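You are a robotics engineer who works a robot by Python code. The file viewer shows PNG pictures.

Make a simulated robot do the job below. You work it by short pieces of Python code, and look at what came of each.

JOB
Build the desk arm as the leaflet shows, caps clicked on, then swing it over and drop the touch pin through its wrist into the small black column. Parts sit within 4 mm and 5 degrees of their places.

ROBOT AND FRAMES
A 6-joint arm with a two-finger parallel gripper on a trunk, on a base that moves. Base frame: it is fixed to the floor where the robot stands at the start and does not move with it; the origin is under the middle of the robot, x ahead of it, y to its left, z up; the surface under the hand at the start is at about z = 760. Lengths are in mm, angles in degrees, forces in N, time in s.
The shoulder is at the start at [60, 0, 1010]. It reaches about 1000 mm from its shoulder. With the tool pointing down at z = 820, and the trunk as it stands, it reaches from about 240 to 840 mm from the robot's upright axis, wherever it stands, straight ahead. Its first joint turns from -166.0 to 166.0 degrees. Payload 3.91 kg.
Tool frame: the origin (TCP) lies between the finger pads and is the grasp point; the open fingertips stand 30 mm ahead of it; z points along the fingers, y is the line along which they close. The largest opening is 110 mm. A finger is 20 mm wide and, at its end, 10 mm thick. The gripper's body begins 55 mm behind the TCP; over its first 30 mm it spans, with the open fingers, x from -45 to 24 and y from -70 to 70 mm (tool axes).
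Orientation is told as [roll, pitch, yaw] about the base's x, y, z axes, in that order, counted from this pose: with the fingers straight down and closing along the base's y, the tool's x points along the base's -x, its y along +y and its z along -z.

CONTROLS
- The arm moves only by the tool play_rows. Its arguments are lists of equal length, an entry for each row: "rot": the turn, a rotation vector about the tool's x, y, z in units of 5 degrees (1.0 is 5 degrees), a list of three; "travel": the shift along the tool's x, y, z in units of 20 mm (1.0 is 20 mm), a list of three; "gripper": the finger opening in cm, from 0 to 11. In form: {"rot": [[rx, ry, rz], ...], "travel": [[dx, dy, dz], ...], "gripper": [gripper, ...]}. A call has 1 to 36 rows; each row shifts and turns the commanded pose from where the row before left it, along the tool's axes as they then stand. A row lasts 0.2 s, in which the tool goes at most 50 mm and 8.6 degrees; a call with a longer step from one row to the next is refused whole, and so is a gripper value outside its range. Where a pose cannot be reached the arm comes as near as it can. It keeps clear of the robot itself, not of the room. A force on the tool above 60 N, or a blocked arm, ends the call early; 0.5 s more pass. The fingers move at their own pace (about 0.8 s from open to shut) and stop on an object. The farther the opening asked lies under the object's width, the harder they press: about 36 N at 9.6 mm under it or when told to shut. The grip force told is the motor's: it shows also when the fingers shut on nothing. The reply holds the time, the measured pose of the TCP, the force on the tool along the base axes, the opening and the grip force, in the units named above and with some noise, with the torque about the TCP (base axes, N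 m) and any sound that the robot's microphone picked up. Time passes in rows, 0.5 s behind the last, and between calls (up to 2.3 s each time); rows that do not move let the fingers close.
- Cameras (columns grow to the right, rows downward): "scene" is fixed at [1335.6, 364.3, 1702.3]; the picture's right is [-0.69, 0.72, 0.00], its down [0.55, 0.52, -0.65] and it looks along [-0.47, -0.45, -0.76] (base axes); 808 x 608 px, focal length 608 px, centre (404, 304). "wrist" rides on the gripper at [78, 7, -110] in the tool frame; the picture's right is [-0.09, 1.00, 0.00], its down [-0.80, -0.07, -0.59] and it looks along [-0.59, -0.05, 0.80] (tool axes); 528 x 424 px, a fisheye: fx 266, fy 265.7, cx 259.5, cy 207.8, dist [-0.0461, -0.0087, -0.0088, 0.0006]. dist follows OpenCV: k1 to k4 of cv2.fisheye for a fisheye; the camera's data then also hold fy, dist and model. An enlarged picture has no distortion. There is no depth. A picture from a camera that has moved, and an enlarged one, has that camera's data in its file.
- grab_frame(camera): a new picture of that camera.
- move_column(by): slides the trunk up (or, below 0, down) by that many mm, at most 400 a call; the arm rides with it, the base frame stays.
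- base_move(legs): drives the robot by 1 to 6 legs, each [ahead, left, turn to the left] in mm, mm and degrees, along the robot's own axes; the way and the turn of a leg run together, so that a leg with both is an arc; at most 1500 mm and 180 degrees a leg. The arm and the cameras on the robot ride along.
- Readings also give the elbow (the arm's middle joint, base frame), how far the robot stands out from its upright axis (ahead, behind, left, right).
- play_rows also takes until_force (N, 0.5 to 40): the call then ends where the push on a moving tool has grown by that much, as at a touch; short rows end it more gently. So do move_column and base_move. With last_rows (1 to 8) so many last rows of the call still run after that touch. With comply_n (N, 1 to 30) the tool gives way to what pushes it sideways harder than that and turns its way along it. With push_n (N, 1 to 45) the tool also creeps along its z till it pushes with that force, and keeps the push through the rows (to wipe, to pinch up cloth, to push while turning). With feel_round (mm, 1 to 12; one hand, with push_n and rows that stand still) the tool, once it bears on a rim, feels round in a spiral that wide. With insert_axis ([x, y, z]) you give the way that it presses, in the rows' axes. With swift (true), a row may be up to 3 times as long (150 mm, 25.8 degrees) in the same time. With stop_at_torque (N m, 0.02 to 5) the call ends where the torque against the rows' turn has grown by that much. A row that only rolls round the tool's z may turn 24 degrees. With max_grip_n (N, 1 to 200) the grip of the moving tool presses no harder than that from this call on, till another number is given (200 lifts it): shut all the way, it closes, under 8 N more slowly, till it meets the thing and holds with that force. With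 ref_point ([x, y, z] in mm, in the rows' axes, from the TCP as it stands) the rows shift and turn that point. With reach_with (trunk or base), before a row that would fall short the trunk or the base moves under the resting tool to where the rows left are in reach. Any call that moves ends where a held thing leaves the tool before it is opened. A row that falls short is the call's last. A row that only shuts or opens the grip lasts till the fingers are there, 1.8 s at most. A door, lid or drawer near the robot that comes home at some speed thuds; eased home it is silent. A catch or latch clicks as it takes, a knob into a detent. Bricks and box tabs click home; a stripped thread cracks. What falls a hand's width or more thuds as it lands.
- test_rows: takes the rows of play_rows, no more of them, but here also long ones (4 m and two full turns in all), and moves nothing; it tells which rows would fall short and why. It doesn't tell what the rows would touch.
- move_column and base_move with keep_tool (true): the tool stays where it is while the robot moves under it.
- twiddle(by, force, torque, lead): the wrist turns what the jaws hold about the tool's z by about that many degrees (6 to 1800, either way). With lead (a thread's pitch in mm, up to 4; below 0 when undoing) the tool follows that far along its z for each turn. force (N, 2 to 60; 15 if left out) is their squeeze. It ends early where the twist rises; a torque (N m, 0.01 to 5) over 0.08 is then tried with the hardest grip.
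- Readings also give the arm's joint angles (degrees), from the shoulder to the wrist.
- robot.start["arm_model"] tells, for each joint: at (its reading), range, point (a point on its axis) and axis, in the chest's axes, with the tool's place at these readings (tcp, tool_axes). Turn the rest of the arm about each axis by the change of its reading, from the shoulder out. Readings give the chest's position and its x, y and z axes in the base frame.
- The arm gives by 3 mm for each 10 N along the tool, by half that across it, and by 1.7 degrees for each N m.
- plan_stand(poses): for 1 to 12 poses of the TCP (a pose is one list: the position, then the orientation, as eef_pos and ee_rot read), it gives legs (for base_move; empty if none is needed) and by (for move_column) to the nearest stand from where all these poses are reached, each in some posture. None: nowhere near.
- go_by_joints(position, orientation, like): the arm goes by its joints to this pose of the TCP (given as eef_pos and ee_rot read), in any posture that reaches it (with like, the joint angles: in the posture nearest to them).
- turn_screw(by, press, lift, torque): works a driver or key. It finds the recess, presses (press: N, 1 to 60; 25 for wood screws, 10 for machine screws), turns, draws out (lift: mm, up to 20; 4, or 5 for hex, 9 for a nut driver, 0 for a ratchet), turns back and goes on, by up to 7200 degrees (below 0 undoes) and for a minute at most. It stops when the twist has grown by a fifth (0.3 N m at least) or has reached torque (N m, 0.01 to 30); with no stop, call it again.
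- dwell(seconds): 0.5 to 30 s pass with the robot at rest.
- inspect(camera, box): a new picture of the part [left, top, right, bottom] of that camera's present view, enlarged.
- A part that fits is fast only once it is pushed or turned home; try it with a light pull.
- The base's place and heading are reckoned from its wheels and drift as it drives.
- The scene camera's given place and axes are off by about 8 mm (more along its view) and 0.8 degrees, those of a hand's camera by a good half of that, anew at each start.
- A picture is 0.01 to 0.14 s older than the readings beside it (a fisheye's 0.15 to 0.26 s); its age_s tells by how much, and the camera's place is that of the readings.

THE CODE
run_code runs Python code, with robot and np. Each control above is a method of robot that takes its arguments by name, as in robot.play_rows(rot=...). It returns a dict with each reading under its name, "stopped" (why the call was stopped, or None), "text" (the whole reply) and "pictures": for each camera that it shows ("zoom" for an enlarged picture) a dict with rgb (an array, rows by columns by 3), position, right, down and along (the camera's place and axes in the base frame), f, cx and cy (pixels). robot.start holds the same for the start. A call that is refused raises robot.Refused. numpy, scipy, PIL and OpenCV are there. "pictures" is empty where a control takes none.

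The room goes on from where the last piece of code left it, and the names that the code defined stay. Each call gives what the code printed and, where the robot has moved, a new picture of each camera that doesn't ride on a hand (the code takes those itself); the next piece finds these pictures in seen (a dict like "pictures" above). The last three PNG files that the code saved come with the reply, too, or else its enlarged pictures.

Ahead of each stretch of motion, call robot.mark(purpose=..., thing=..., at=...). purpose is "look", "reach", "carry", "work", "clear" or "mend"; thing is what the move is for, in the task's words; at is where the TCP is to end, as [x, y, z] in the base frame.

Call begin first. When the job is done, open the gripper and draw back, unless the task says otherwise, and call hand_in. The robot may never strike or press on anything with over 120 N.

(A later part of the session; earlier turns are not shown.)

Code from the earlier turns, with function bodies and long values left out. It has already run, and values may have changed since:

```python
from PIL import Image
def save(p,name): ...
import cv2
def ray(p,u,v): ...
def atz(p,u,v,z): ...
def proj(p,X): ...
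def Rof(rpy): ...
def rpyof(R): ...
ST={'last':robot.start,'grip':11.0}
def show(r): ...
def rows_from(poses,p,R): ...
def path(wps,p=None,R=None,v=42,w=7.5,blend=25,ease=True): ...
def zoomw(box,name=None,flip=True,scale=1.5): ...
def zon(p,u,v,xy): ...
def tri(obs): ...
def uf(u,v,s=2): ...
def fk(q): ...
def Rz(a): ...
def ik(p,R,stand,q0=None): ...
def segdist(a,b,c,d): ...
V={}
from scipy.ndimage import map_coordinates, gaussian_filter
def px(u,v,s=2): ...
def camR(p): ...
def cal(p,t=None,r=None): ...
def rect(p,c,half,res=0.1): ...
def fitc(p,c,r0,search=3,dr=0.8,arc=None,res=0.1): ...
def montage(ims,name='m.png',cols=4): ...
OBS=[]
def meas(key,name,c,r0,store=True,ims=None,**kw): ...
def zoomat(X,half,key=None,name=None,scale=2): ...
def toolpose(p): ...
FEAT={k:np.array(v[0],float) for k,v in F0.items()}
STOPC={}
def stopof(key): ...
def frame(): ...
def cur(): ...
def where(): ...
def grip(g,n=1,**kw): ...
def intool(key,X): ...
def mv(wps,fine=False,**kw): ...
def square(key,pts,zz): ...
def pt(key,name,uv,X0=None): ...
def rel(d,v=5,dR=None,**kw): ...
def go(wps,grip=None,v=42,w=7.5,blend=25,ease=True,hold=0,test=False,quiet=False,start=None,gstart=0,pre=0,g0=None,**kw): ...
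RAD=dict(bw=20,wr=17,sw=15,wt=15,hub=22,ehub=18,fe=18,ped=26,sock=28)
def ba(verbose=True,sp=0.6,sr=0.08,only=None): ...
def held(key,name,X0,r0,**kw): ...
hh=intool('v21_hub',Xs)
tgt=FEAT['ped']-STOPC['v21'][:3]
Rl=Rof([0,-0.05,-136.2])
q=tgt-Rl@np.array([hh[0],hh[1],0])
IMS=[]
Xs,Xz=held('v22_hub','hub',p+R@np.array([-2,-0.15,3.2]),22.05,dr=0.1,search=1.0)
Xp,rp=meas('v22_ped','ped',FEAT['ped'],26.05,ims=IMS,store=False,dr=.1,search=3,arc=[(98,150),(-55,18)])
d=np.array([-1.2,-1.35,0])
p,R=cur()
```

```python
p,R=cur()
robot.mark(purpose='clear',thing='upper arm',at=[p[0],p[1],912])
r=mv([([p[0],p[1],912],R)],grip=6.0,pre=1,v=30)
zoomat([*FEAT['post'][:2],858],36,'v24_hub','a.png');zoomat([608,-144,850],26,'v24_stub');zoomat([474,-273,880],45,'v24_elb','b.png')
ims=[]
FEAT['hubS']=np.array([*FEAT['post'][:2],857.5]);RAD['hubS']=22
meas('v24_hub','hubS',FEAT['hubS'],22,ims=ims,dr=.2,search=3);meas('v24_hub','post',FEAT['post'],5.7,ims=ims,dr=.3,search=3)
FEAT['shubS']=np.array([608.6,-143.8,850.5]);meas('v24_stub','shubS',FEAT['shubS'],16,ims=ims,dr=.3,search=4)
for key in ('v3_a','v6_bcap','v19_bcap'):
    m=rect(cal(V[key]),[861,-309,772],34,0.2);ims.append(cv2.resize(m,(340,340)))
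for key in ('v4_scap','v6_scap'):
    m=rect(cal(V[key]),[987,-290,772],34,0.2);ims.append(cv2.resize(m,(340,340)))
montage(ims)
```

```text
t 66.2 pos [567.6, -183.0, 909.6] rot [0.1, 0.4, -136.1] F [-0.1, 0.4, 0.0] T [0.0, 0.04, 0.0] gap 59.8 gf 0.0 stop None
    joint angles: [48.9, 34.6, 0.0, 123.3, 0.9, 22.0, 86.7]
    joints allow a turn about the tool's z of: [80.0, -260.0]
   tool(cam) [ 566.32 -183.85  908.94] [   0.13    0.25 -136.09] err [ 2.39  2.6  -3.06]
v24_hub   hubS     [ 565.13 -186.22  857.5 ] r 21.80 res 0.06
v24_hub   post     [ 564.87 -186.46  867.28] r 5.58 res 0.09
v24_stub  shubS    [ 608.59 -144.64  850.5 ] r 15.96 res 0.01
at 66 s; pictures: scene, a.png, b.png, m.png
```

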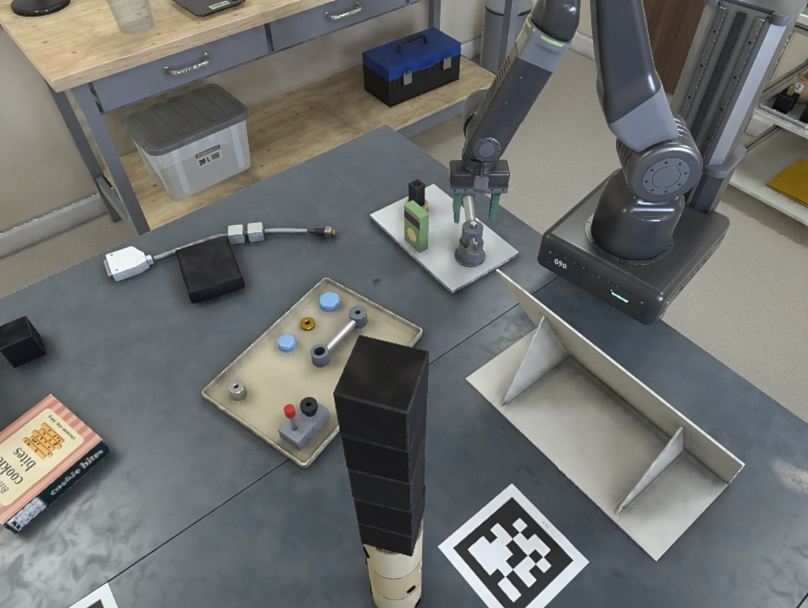

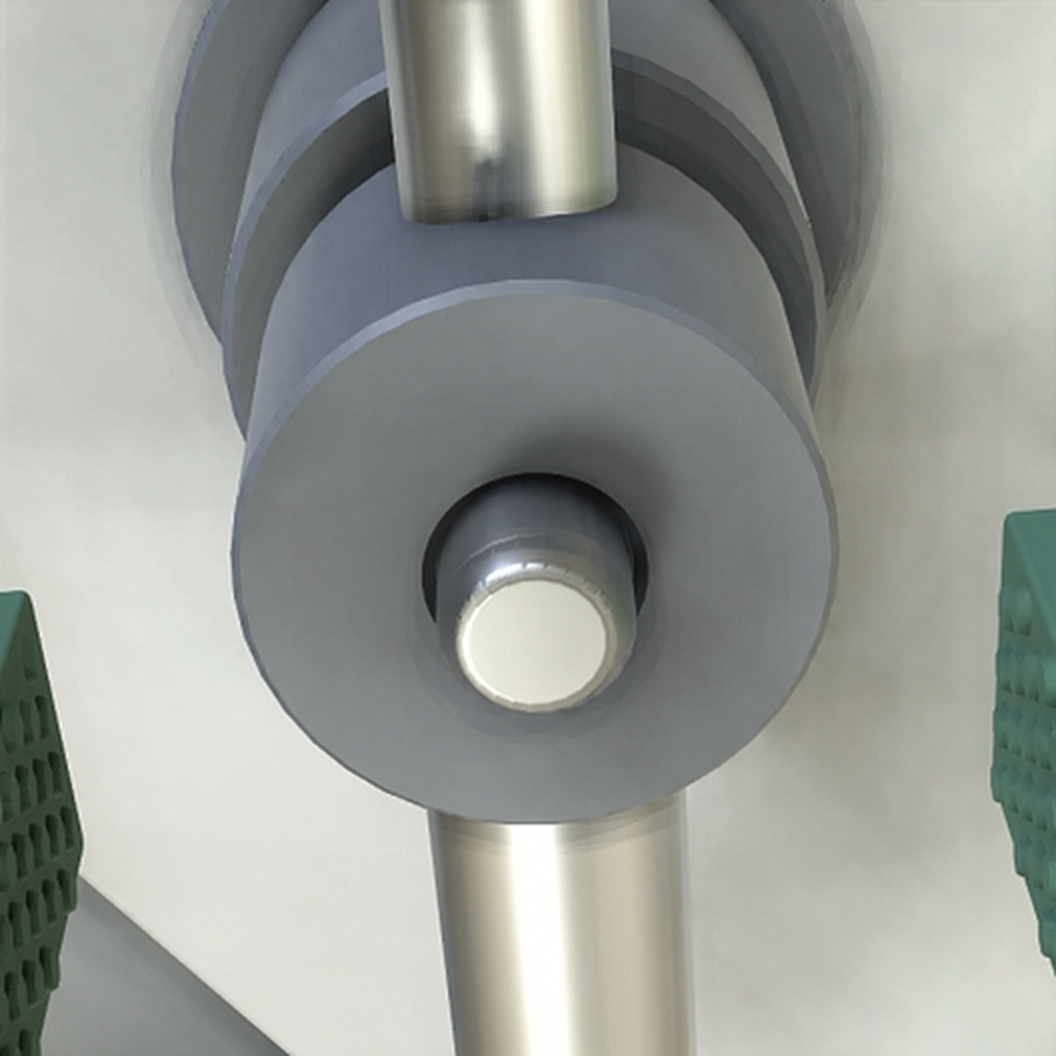

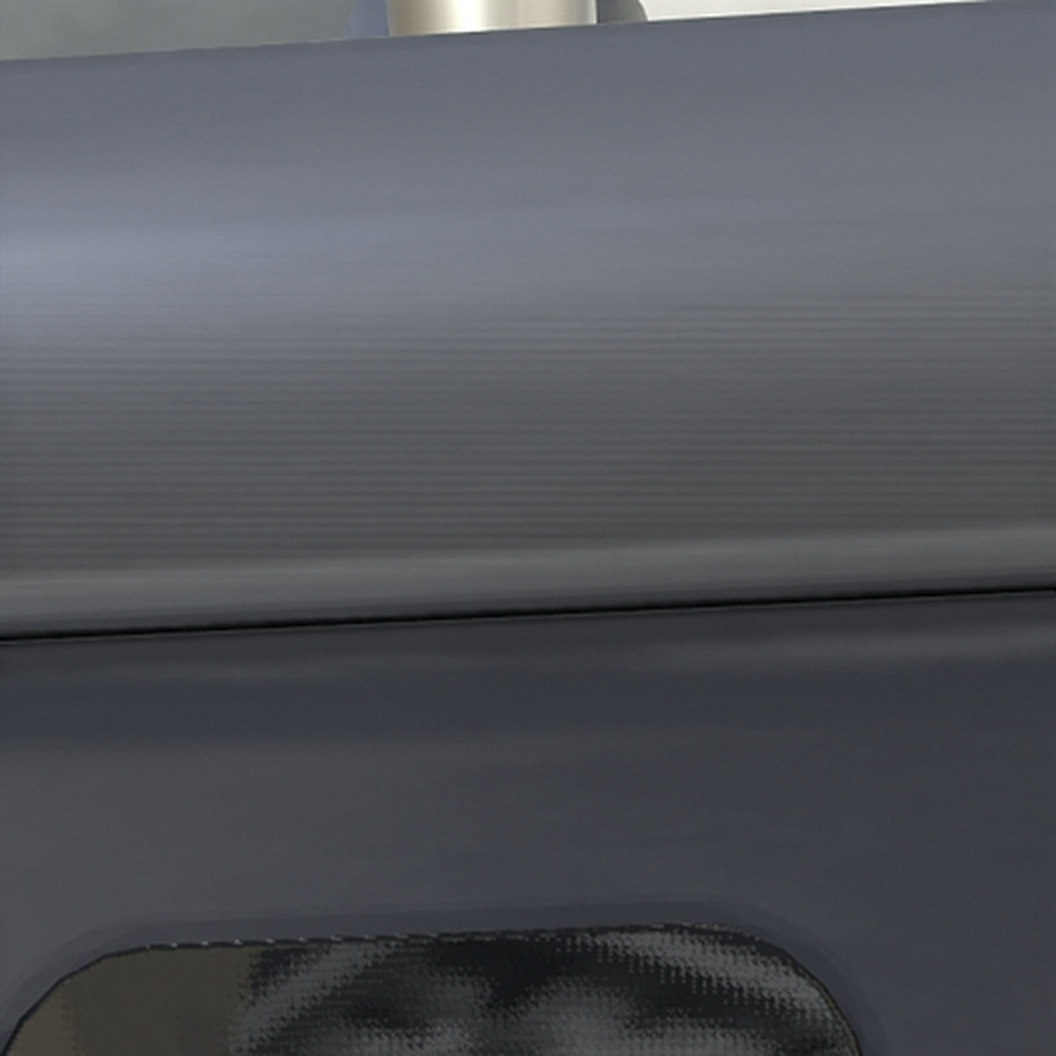

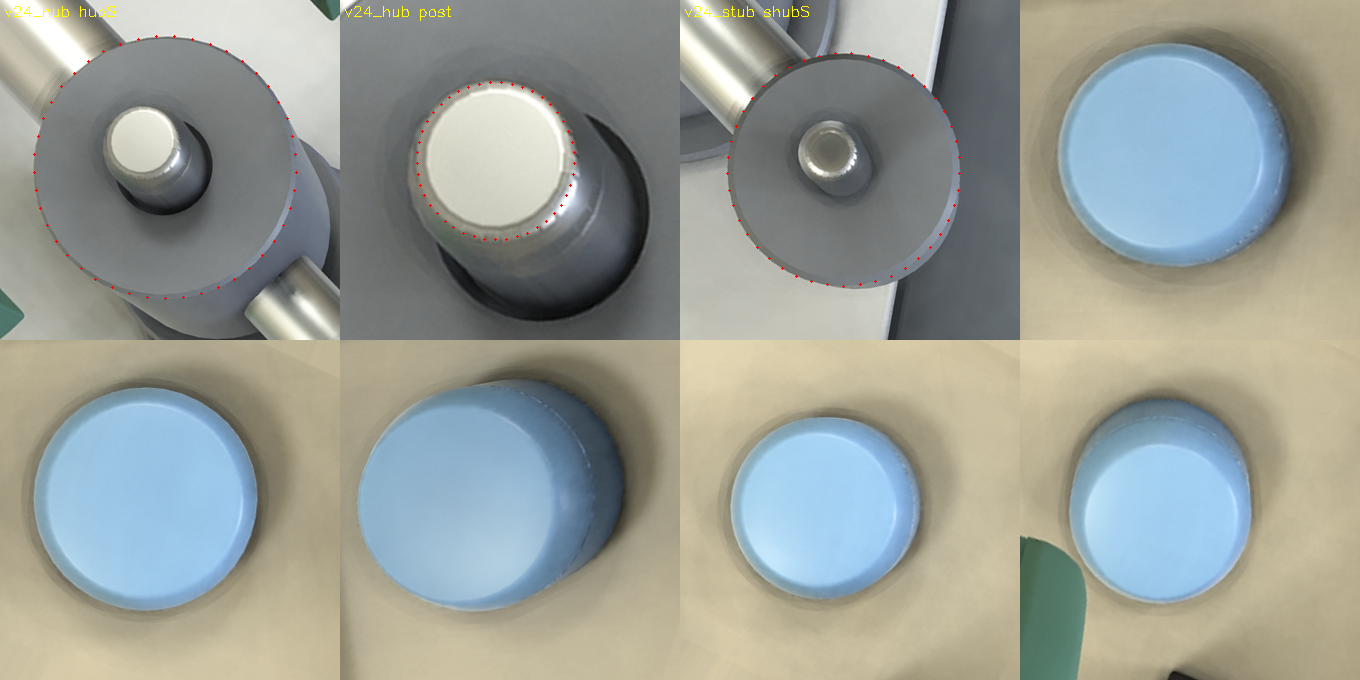

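```python
OBS[:]=[o for o in OBS if not(o[0]=='v24_hub' and o[1]=='hubS')]
ST['cmd']=None
p,R=cur();Rb=Rof([0,0,-75]);BC=np.array([858.6,-313.8,761.5])
robot.mark(purpose='reach',thing='big cap',at=[BC[0],BC[1],825])
r=mv([([p[0]+35,p[1]-12,925],Rof([0,0,-128])),([BC[0]-30,BC[1]+12,880],Rof([0,0,-80])),([BC[0],BC[1],825],Rb)],blend=30)
zoomat(BC+[0,0,8],34,'v25_bcap','a.png')
ims=[];Xb,rb=meas('v25_bcap','bcapb',BC,22,store=False,ims=ims,dr=.3,search=3,arc=(40,170))
meas('v25_bcap','bcapt',BC+[0,0,15],19.5,store=False,ims=ims,dr=1.5,search=4,arc=(-150,0))
zoomat(FEAT['fe'],30,'v25_fe');meas('v25_fe','fe',FEAT['fe'],18,ims=ims,dr=.2,search=3)
zoomat(FEAT['sw'],28,'v25_sw');meas('v25_sw','sw',FEAT['sw'],15,ims=ims,dr=.2,search=3)
montage(ims)
```

```text
t 69.1 pos [860.3, -314.2, 826.4] rot [0.4, 0.2, -74.9] F [0.0, 0.0, 0.7] T [0.01, 0.01, -0.01] gap 59.8 gf 0.1 stop None
    joint angles: [36.0, 63.6, 0.0, 70.9, 0.6, 45.3, 39.0]
    joints allow a turn about the tool's z of: [130.0, -210.0]
   tool(cam) [ 859.5  -314.43  825.84] [  0.29   0.16 -74.92] err [ 0.9  -0.63  0.84]
v25_bcap  bcapb    [ 858.09 -313.92  761.5 ] r 22.18 res 0.05
v25_bcap  bcapt    [ 857.71 -312.16  776.5 ] r 21.86 res 0.02
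v25_fe    fe       [ 850.09 -236.03  792.7 ] r 17.80 res 0.06
v25_sw    sw       [ 925.76 -303.58  770.66] r 14.84 res 0.07
at 69 s; pictures: scene, a.png, m.png
```

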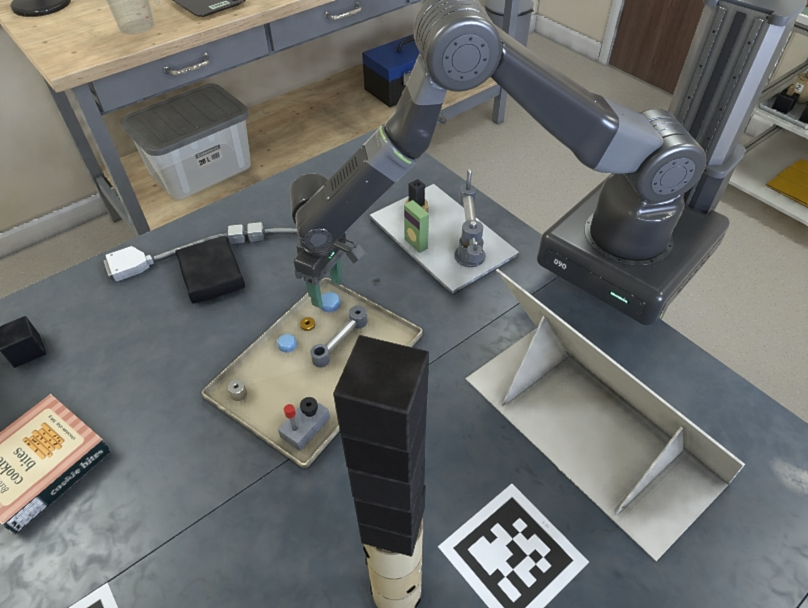

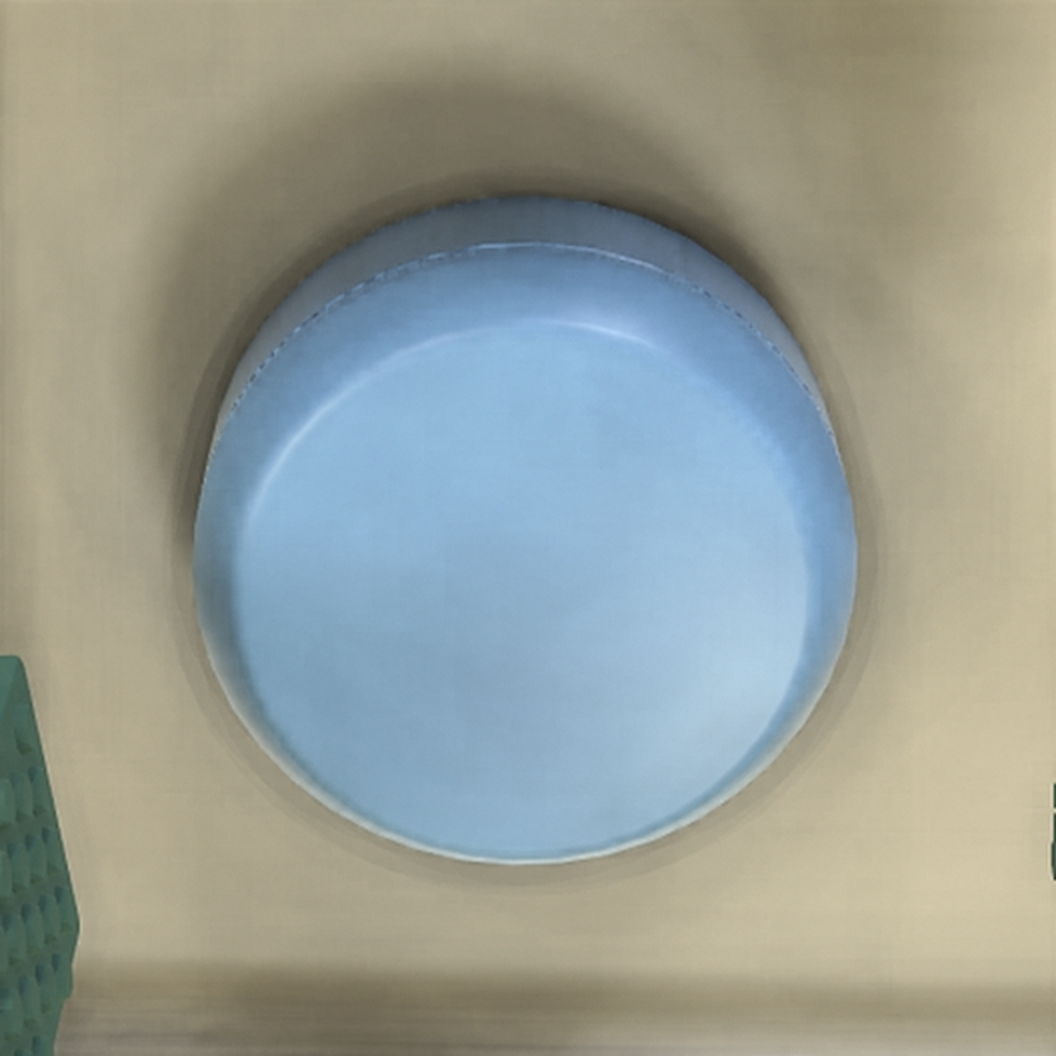

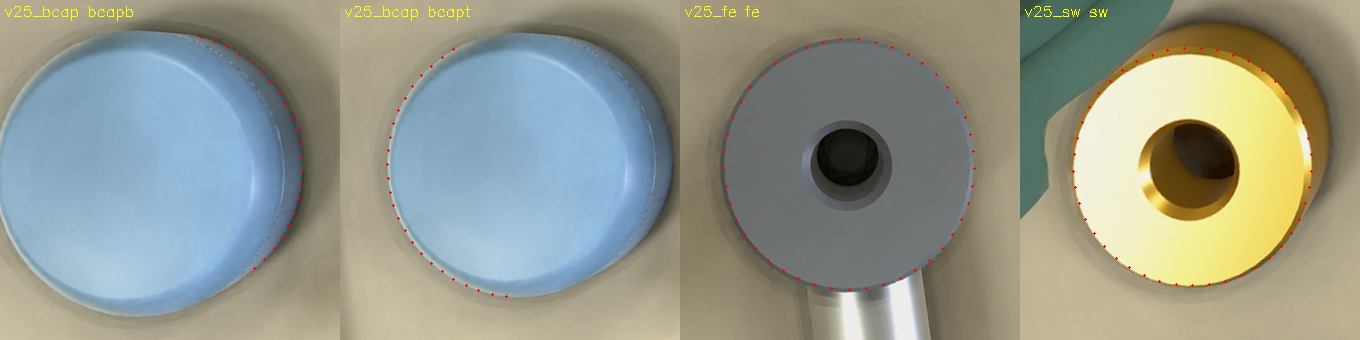

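```python
OBS[:]=[o for o in OBS if not(o[0].startswith('v25'))]
robot.mark(purpose='reach',thing='big cap',at=[858.1,-313.9,793.5])
r=mv([([858.1,-313.9,793.2],Rb)],fine=True,v=16,grip=5.4)
r=grip(0,n=2);p,R=where()
zoomat([858,-314,770],34,'v26_bcap','a.png')
ims=[];Xb,rb=meas('v26_bcap','bcapb',[858.1,-313.9,761.5],22.1,store=False,ims=ims,dr=0,search=2.5,arc=(45,165));print(intool('v26_bcap',Xb))
Xb2,rb2=meas('v26_bcap','bcapb',[858.1,-313.9,761.5],22.1,store=False,ims=ims,dr=.3,search=2.5,arc=(40,170));print(intool('v26_bcap',Xb2))
Xt,rt=meas('v26_bcap','bcapt',[858.1,-313.9,774],21.8,store=False,ims=ims,dr=.5,search=3,arc=(-140,-10));print(intool('v26_bcap',Xt))
montage(ims)
```

```text
t 71.0 pos [857.8, -313.4, 794.7] rot [0.0, -0.1, -75.0] F [-0.4, -0.4, 0.7] T [-0.04, 0.02, 0.01] gap 53.4 gf 0.1 stop None
    joint angles: [35.8, 66.6, 0.0, 71.1, -0.3, 42.0, 39.7]
    joints allow a turn about the tool's z of: [130.0, -210.0]
   tool(cam) [ 857.08 -314.28  794.97] [ -0.15  -0.4  -74.82] err [-1.02 -0.38  1.77]
t 72.7 pos [857.8, -313.8, 794.8] rot [-0.2, 0.0, -74.9] F [-0.3, 0.7, 0.5] T [-0.01, -0.02, -0.01] gap 42.5 gf 35.6 stop None
    mean force: [-0.15, 0.15, 0.2]
    joint angles: [35.9, 66.7, 0.0, 70.8, -0.3, 42.4, 39.7]
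    joints allow a turn about the tool's z of: [130.0, -210.0]
   tool(cam) [ 857.38 -313.11  793.9 ] [ -0.2   -0.13 -74.87]
v26_bcap  bcapb    [ 857.29 -313.53  761.5 ] r 22.10 res 0.01
[-0.31 -0.08 32.4 ]
v26_bcap  bcapb    [ 857.32 -313.64  761.5 ] r 22.20 res 0.04
[-0.43 -0.08 32.4 ]
v26_bcap  bcapt    [ 857.17 -313.08  774.  ] r 21.82 res 0.04
[ 0.13 -0.12 19.9 ]
at 73 s; pictures: scene, a.png, m.png
```

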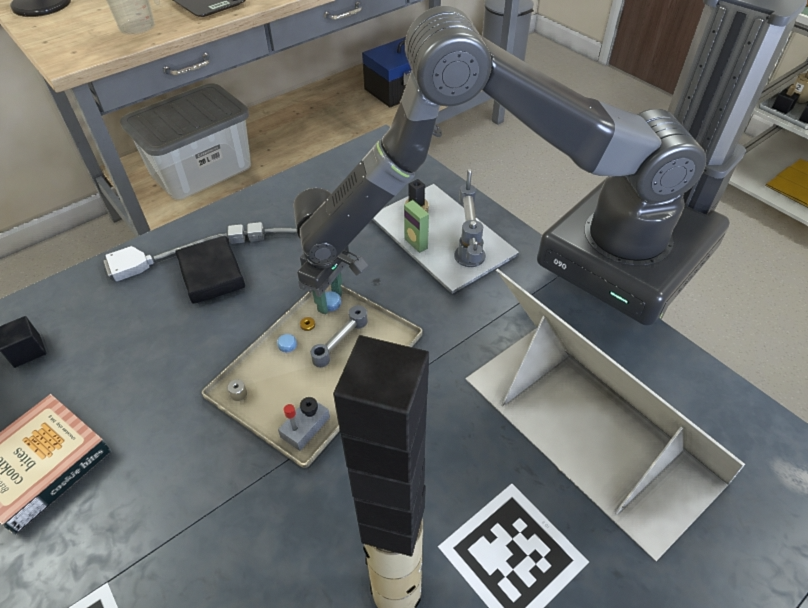

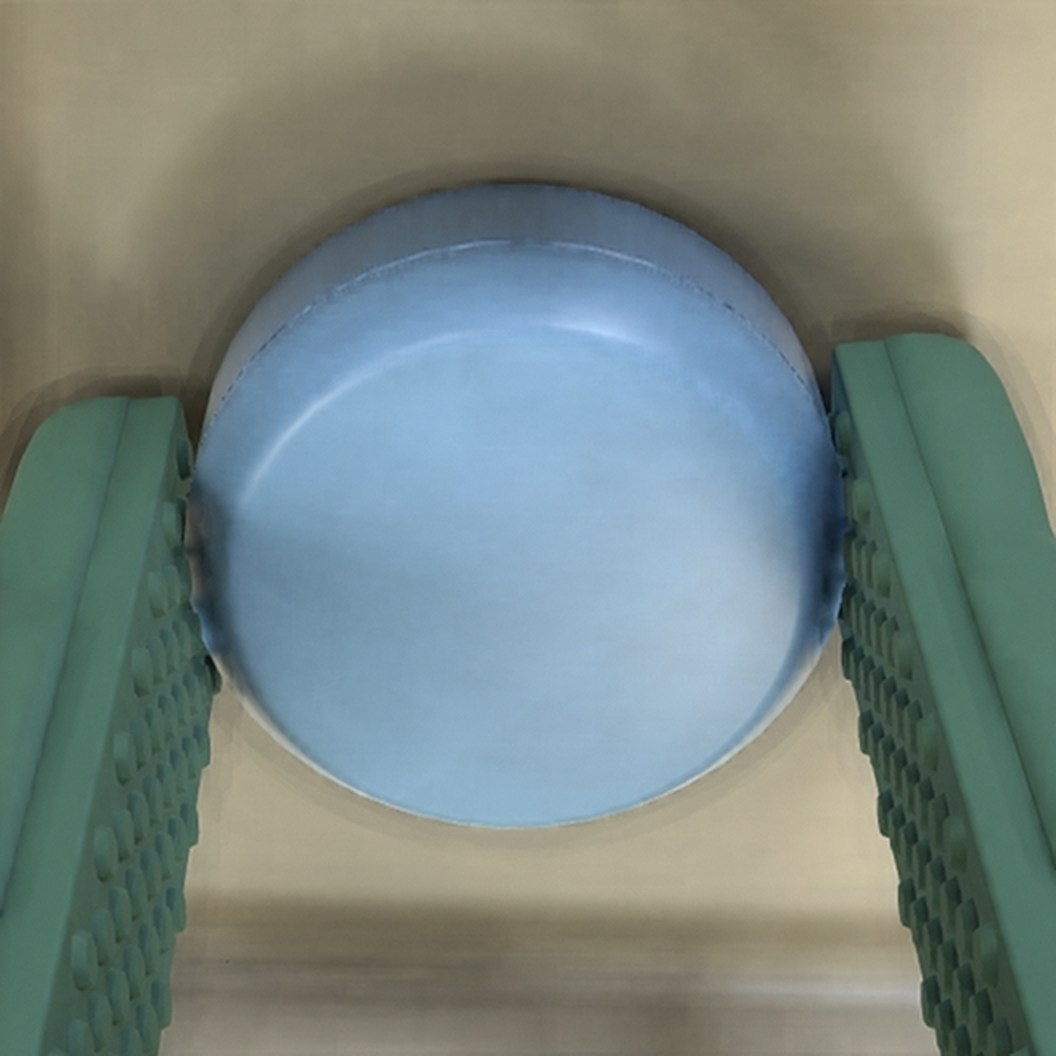

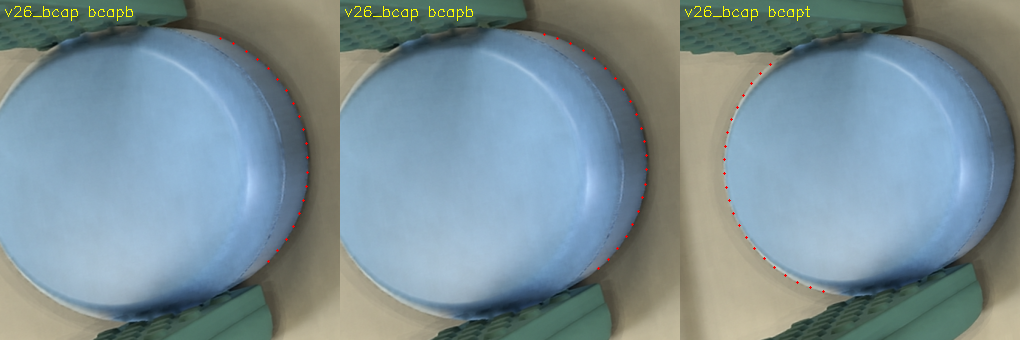

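```python
PO=FEAT['post'].copy();Rb2=Rof([0,0,-55]);hc=np.array([-0.1,-0.1,31.9])
tg=np.array([PO[0],PO[1],908])-Rb2@np.array([hc[0],hc[1],0])
p,R=cur()
robot.mark(purpose='carry',thing='big cap',at=[tg[0],tg[1],890])
r=mv([([p[0],p[1],835],Rb),([800,-285,915],Rof([0,0,-70])),([600,-200,932],Rb2),([tg[0],tg[1],925],Rb2),(tg,Rb2)],v=34,blend=24)
p,R=cur()
zoomat([PO[0],PO[1],872],38,'v27_cap','a.png')
ims=[];Xb,_=meas('v27_cap','capb',p+R@np.array([-0.3,-0.1,32.4]),22.1,store=False,ims=ims,dr=0,search=1.5,arc=(65,185));print(intool('v27_cap',Xb))
Xh,_=meas('v27_cap','hubS',[PO[0],PO[1],857.2],22.0,store=False,ims=ims,dr=0.1,search=3,arc=(55,195))
Xp,_=meas('v27_cap','ped',FEAT['ped'],26.05,store=False,ims=ims,dr=0.1,search=3,arc=(75,175))
montage(ims)
```

```text
t 76.5 pos [566.5, -183.9, 910.6] rot [0.5, 0.0, -55.2] F [0.1, 1.2, 0.1] T [0.01, -0.03, 0.03] gap 42.5 gf 35.8 stop None
    joint angles: [48.9, 34.2, 0.0, 123.2, 0.9, 22.5, 5.7]
    joints allow a turn about the tool's z of: [160.0, -180.0]
   tool(cam) [ 567.47 -184.27  911.91] [  0.4   -0.12 -55.05] err [1.94 1.04 3.91]
v27_cap   capb     [ 567.7  -184.51  879.51] r 22.10 res 0.00
[-0.27 -0.17 32.4 ]
v27_cap   hubS     [ 566.46 -188.13  857.2 ] r 22.17 res 0.05
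v27_cap   ped      [ 566.39 -187.24  814.83] r 25.35 res 0.01
at 77 s; pictures: scene, a.png, m.png
```

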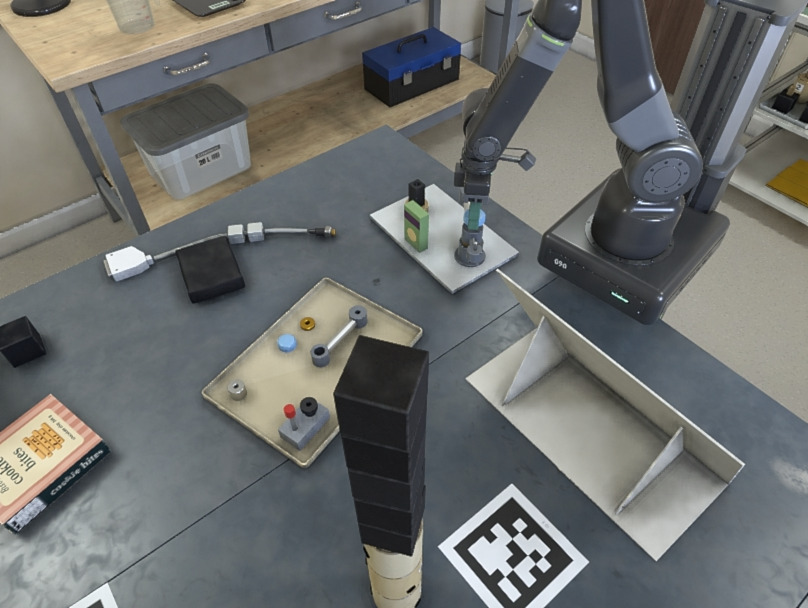

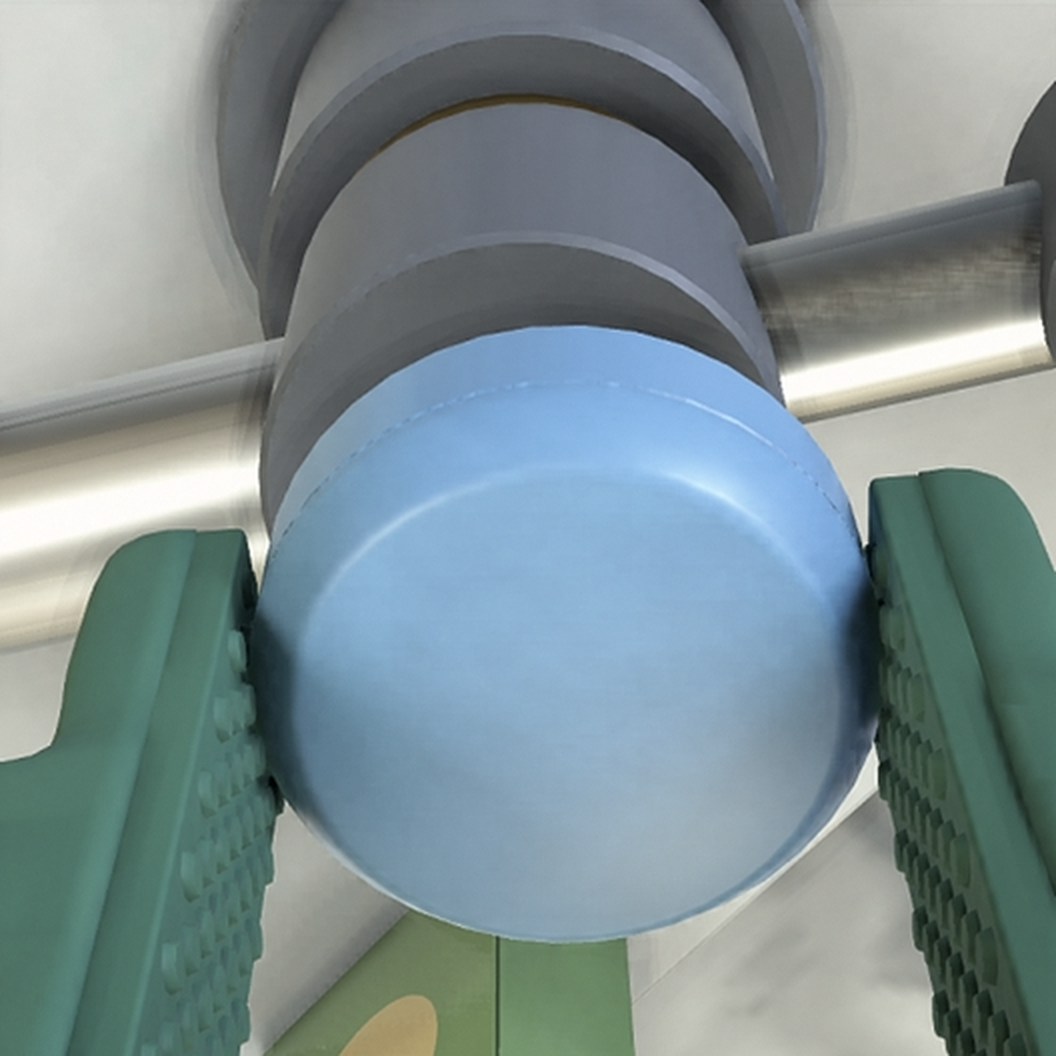

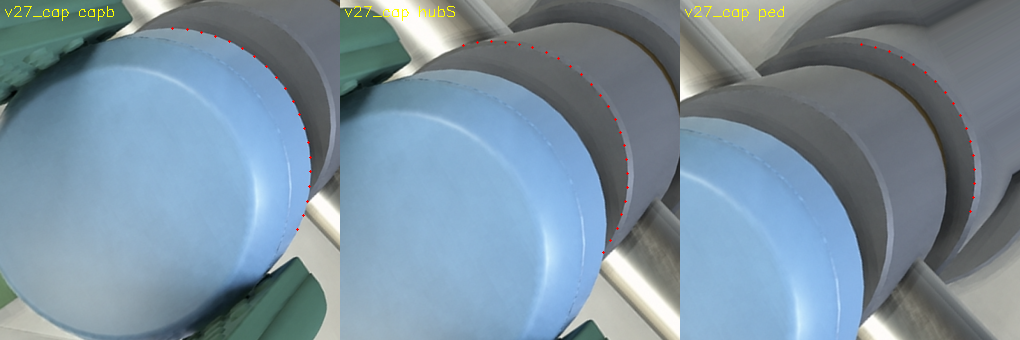

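```python
def fitm(key,c0,circles,search=3,zs=2,zprior=1.0,name=None,show_=True):
    """rigid shift of a stack of coaxial level circles [(r,z,arcs)], by edge strength in the picture"""
    p=cal(V[key]);f=gaussian_filter(np.log(p['rgb'].astype(float)+25),(0.8,0.8,0));gv,gu=np.gradient(f,axis=(0,1))
    P=[];N=[]
    for cc in circles:
        r,z,arcs=cc[:3];off=cc[3] if len(cc)>3 else (0,0)
        an=np.radians(np.concatenate([np.arange(a,b,4.) for a,b in np.atleast_2d(arcs)]))
        X=np.stack([c0[0]+off[0]+r*np.cos(an),c0[1]+off[1]+r*np.sin(an),np.full(len(an),z)],1)
        T=proj(p,X+0.1*np.stack([-np.sin(an),np.cos(an),0*an],1))-proj(p,X);T/=np.linalg.norm(T,axis=1)[:,None]
        P.append(X);N.append(np.stack([T[:,1],-T[:,0]],1))
    P=np.vstack(P);N=np.vstack(N)
    def score(D):
        D=np.atleast_2d(D);uv=proj(p,(P[None]+D[:,None]).reshape(-1,3));co=[uv[:,1],uv[:,0]]
        Nn=np.tile(N,(len(D),1))
        s=np.linalg.norm(np.stack([map_coordinates(gu[...,k],co,order=1)*Nn[:,0]+map_coordinates(gv[...,k],co,order=1)*Nn[:,1] for k in range(3)],1),axis=1)
        return np.sqrt(s).reshape(len(D),-1).mean(1)
    out=[]
    g=np.arange(-search,search+.01,0.15)
    for dz in (np.arange(-zs,zs+.01,0.5) if zs else [0]):
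        D=np.array([[a,b,dz] for a in g for b in g]);s=score(D);k=s.argmax()
        g2=np.arange(-.15,.16,.05);D=D[k]+np.array([[a,b,0] for a in g2 for b in g2]);s=score(D);k=s.argmax();out.append((s[k],D[k]))
    sm=max(o[0] for o in out)
    best=max(out,key=lambda o:o[0]/sm-0.004*(o[1][2]/zprior)**2)
    if show_: print(key,' '.join('%+.1f:%.3f(%.1f,%.1f)'%(o[1][2],o[0]/sm,c0[0]+o[1][0],c0[1]+o[1][1]) for o in out))
    if name:
        im=cv2.resize(p['rgb'],None,fx=2,fy=2,interpolation=cv2.INTER_CUBIC)
        for u,v in proj(p,P+best[1]): cv2.circle(im,(int(round(2*u+.5)),int(round(2*v+.5))),1,(255,0,0),-1)
        Image.fromarray(im).save(name)
    return np.array([c0[0],c0[1],0])+best[1]
Xf=fitm('v27_cap',[566.3,-187.5],[(26,814.85,(50,195)),(25.2,815.65,(50,195)),(22,857.2,(45,195)),(21.2,858,(45,195)),(22,826.8,(70,180))],search=2.5,zs=3,name='a.png');print(Xf)
```

```text
v27_cap -3.0:0.861(566.4,-187.6) -2.5:0.886(566.3,-187.4) -2.0:0.909(566.3,-187.3) -1.5:0.936(566.2,-187.2) -1.0:0.959(566.2,-187.1) -0.5:0.977(566.1,-186.9) +0.0:0.992(566.0,-186.8) +0.5:1.000(566.0,-186.7) +1.0:1.000(565.9,-186.6) +1.5:0.991(565.8,-186.4) +2.0:0.978(565.8,-186.2) +2.5:0.963(565.7,-186.2) +3.0:0.941(565.6,-186.0)
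[ 566.   -186.65    0.5 ]
at 77 s; pictures: a.png
```

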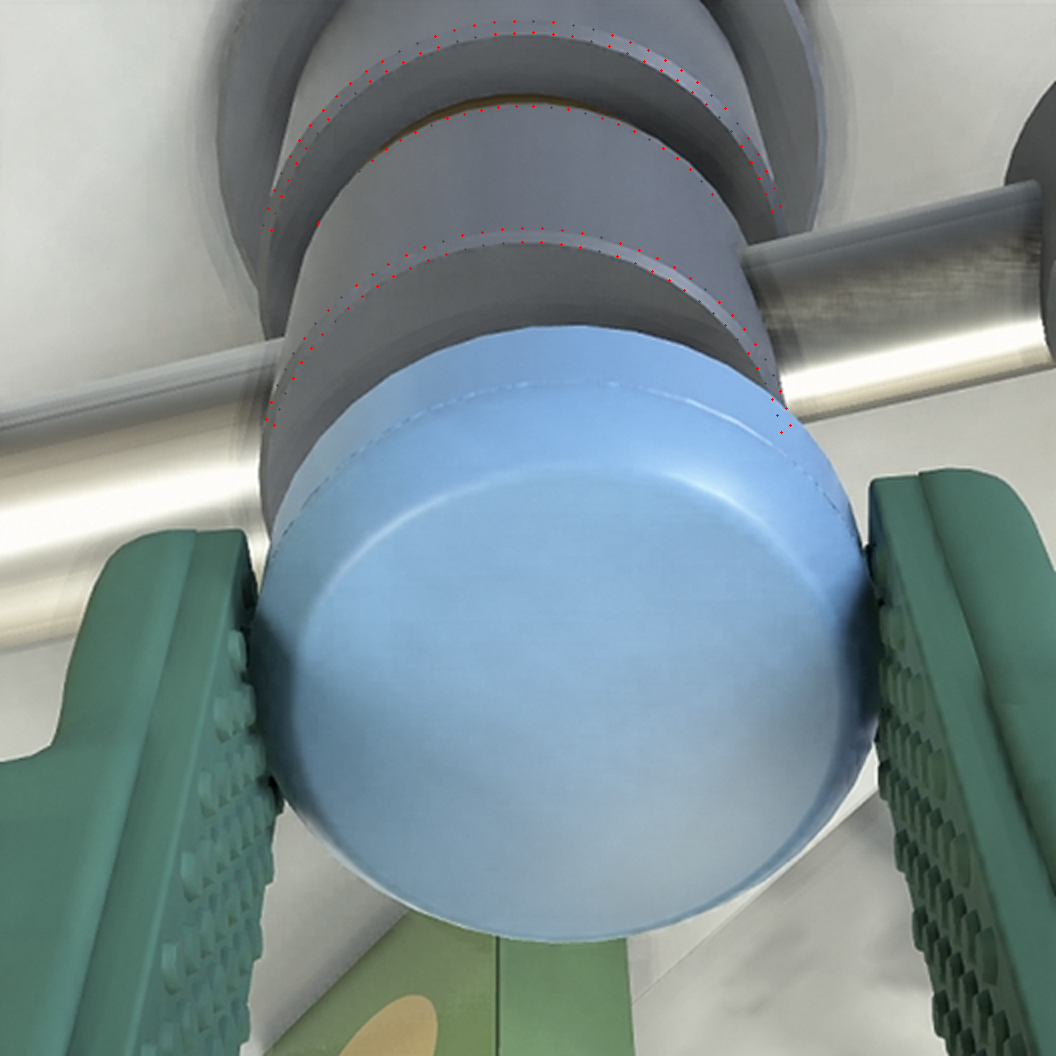

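```python
p,R=cur();q=np.array([566.0,-186.7,p[2]])-Rb2@np.array([-0.1,-0.15,0]);print(q-p)
r=mv([(q+[0,0,-6],Rb2),(q+[0,0,-24],Rb2)],fine=True,v=3.5,blend=2,until_force=7)
p,R=cur();zoomat([PO[0],PO[1],862],38,'v28_cap','a.png')
```

```text
[-1.4  -2.26  0.  ]
t 78.6 pos [564.6, -187.0, 891.8] rot [-0.2, 0.0, -55.0] F [1.0, 0.3, 2.5] T [-0.03, -0.04, 0.01] gap 42.5 gf 35.6 stop stopped in row 8: the force on the tool changed by as much as was asked; the commanded pose now lies on the row's line, as far along as the tool got
    joint angles: [49.3, 38.0, 0.0, 123.5, -0.3, 18.4, 6.4]
    joints allow a turn about the tool's z of: [160.0, -180.0]
    stopped in row 8: the force on the tool changed by as much as was asked; the commanded pose now lies on the row's line, as far along as the tool got
   tool(cam) [ 564.65 -187.75  891.51] [ -0.08  -0.22 -55.03] err [-1.41 -1.22  3.6 ]
at 79 s; pictures: scene, a.png
```

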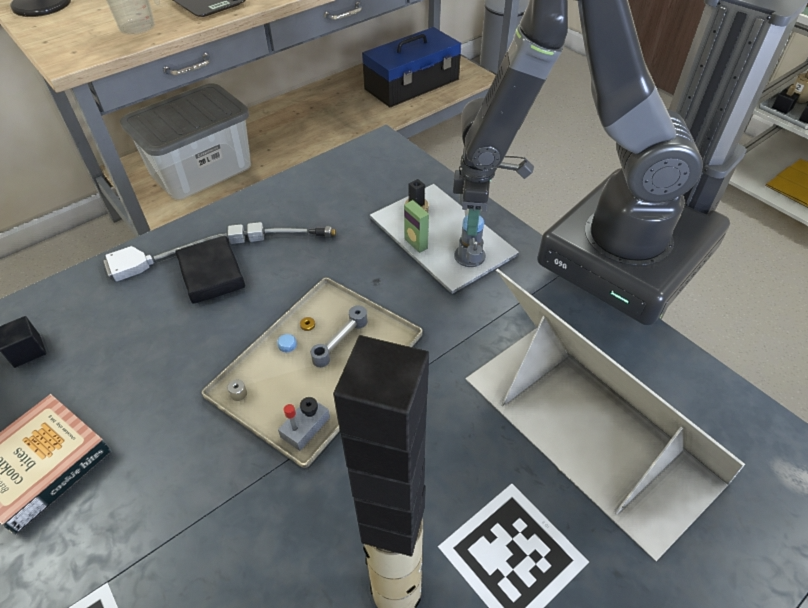

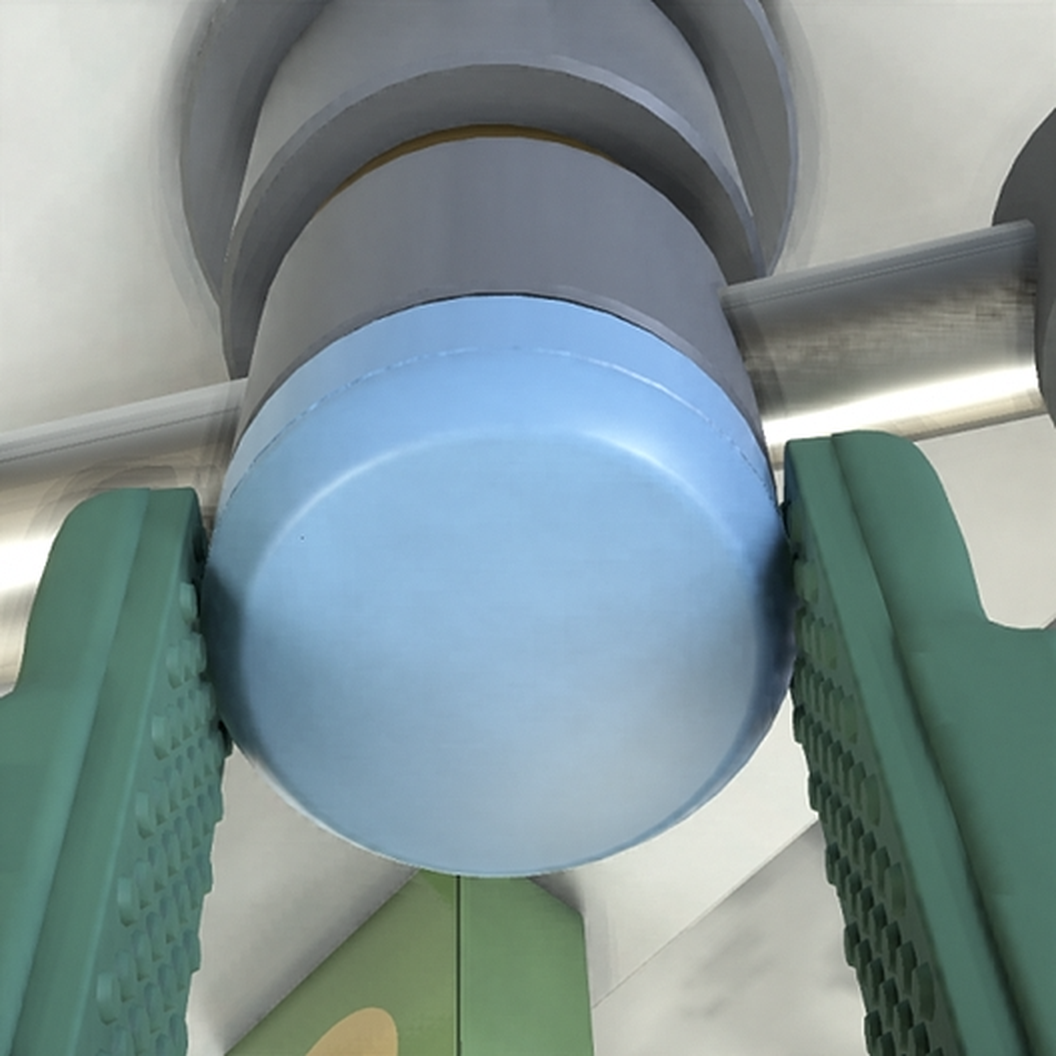

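```python
robot.mark(purpose='work',thing='big cap',at=[p[0],p[1],889])
r=rel([0,0,-10],v=1.6,ease=False,until_force=26)
p,R=cur();zoomat([PO[0],PO[1],862],38,'v29_cap','a.png')
```

```text
t 80.2 pos [565.3, -186.6, 890.5] rot [0.1, -0.1, -55.0] F [1.8, 4.1, 22.8] T [0.11, -0.09, 0.11] gap 42.6 gf 36.1 stop None
    joint angles: [49.4, 38.5, 0.0, 123.2, 0.2, 18.2, 5.7]
    joints allow a turn about the tool's z of: [160.0, -180.0]
    heard: snap
   tool(cam) [ 566.82 -186.19  889.95] [  0.09  -0.27 -54.82] err [2.16 1.56 8.44]
at 80 s; pictures: scene, a.png
```

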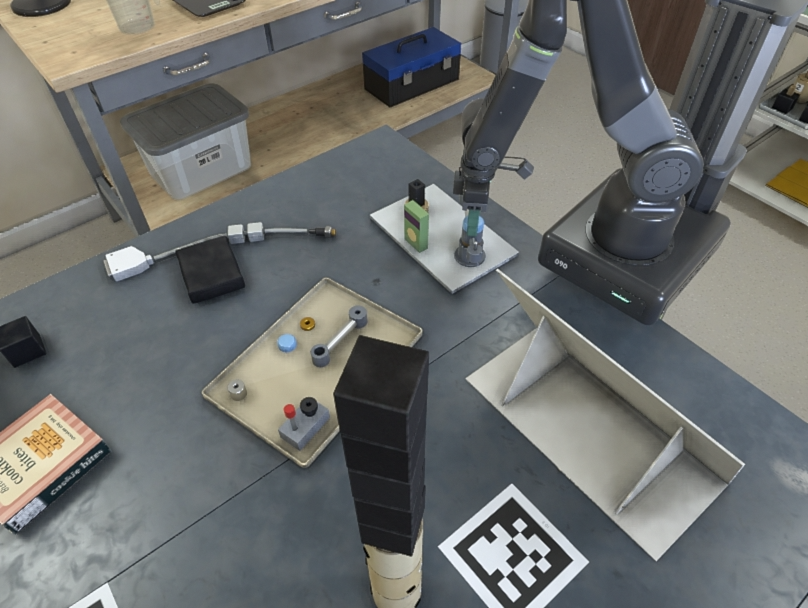

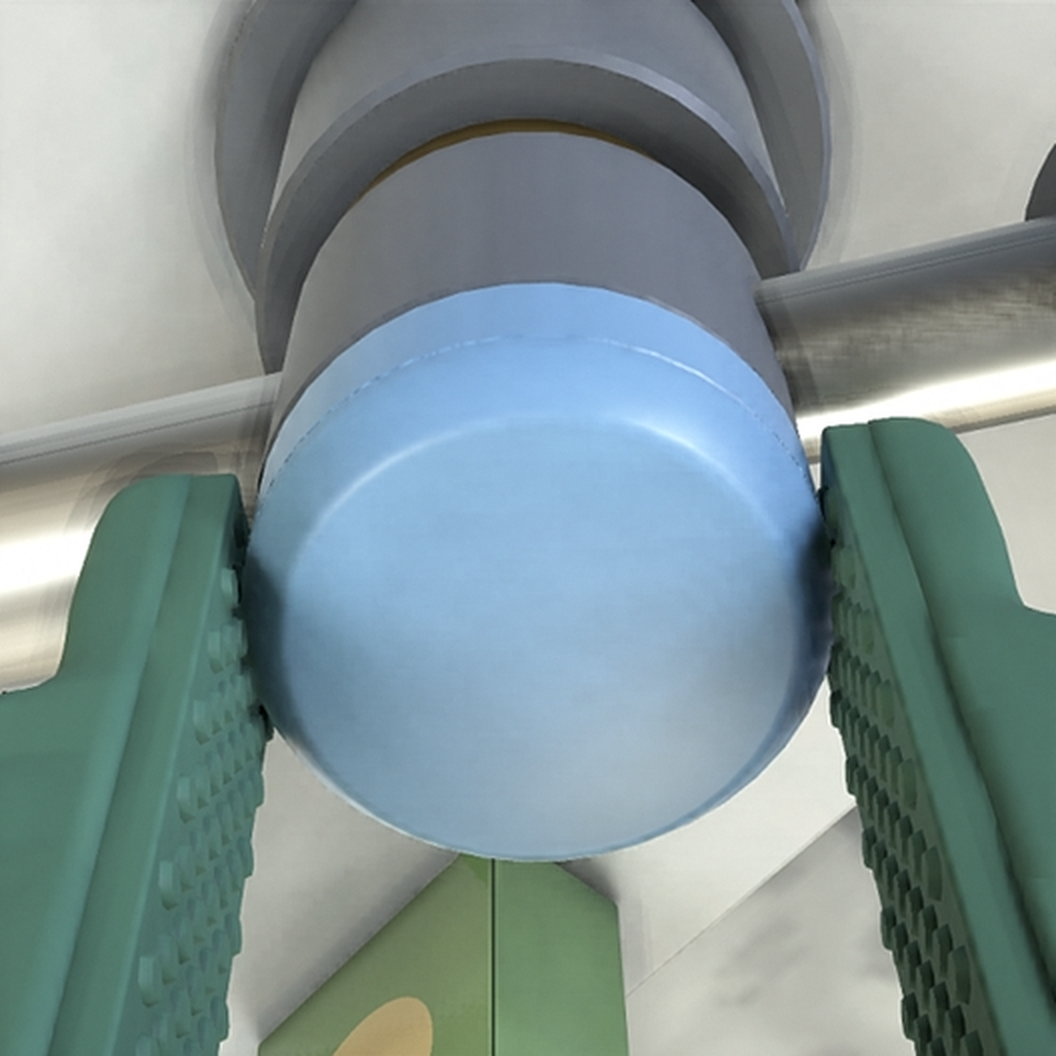

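```python
r=rel([0,0,10.2],v=3.5,hold=2)
p,R=cur();zoomat([PO[0],PO[1],862],38,'v30_cap','a.png')
```

```text
t 81.6 pos [565.3, -186.6, 890.5] rot [0.1, 0.0, -54.9] F [-1.1, 2.7, -5.5] T [0.04, -0.16, 0.2] gap 42.6 gf 36.0 stop None
    mean force: [-1.09, 2.61, -5.39]
    joint angles: [49.3, 38.3, 0.0, 123.4, 0.3, 18.3, 5.5]
    joints allow a turn about the tool's z of: [160.0, -180.0]
   tool(cam) [ 566.82 -186.18  889.96] [  0.13  -0.2  -54.73] err [  0.     0.02 -10.2 ]
at 82 s; pictures: scene, a.png
```

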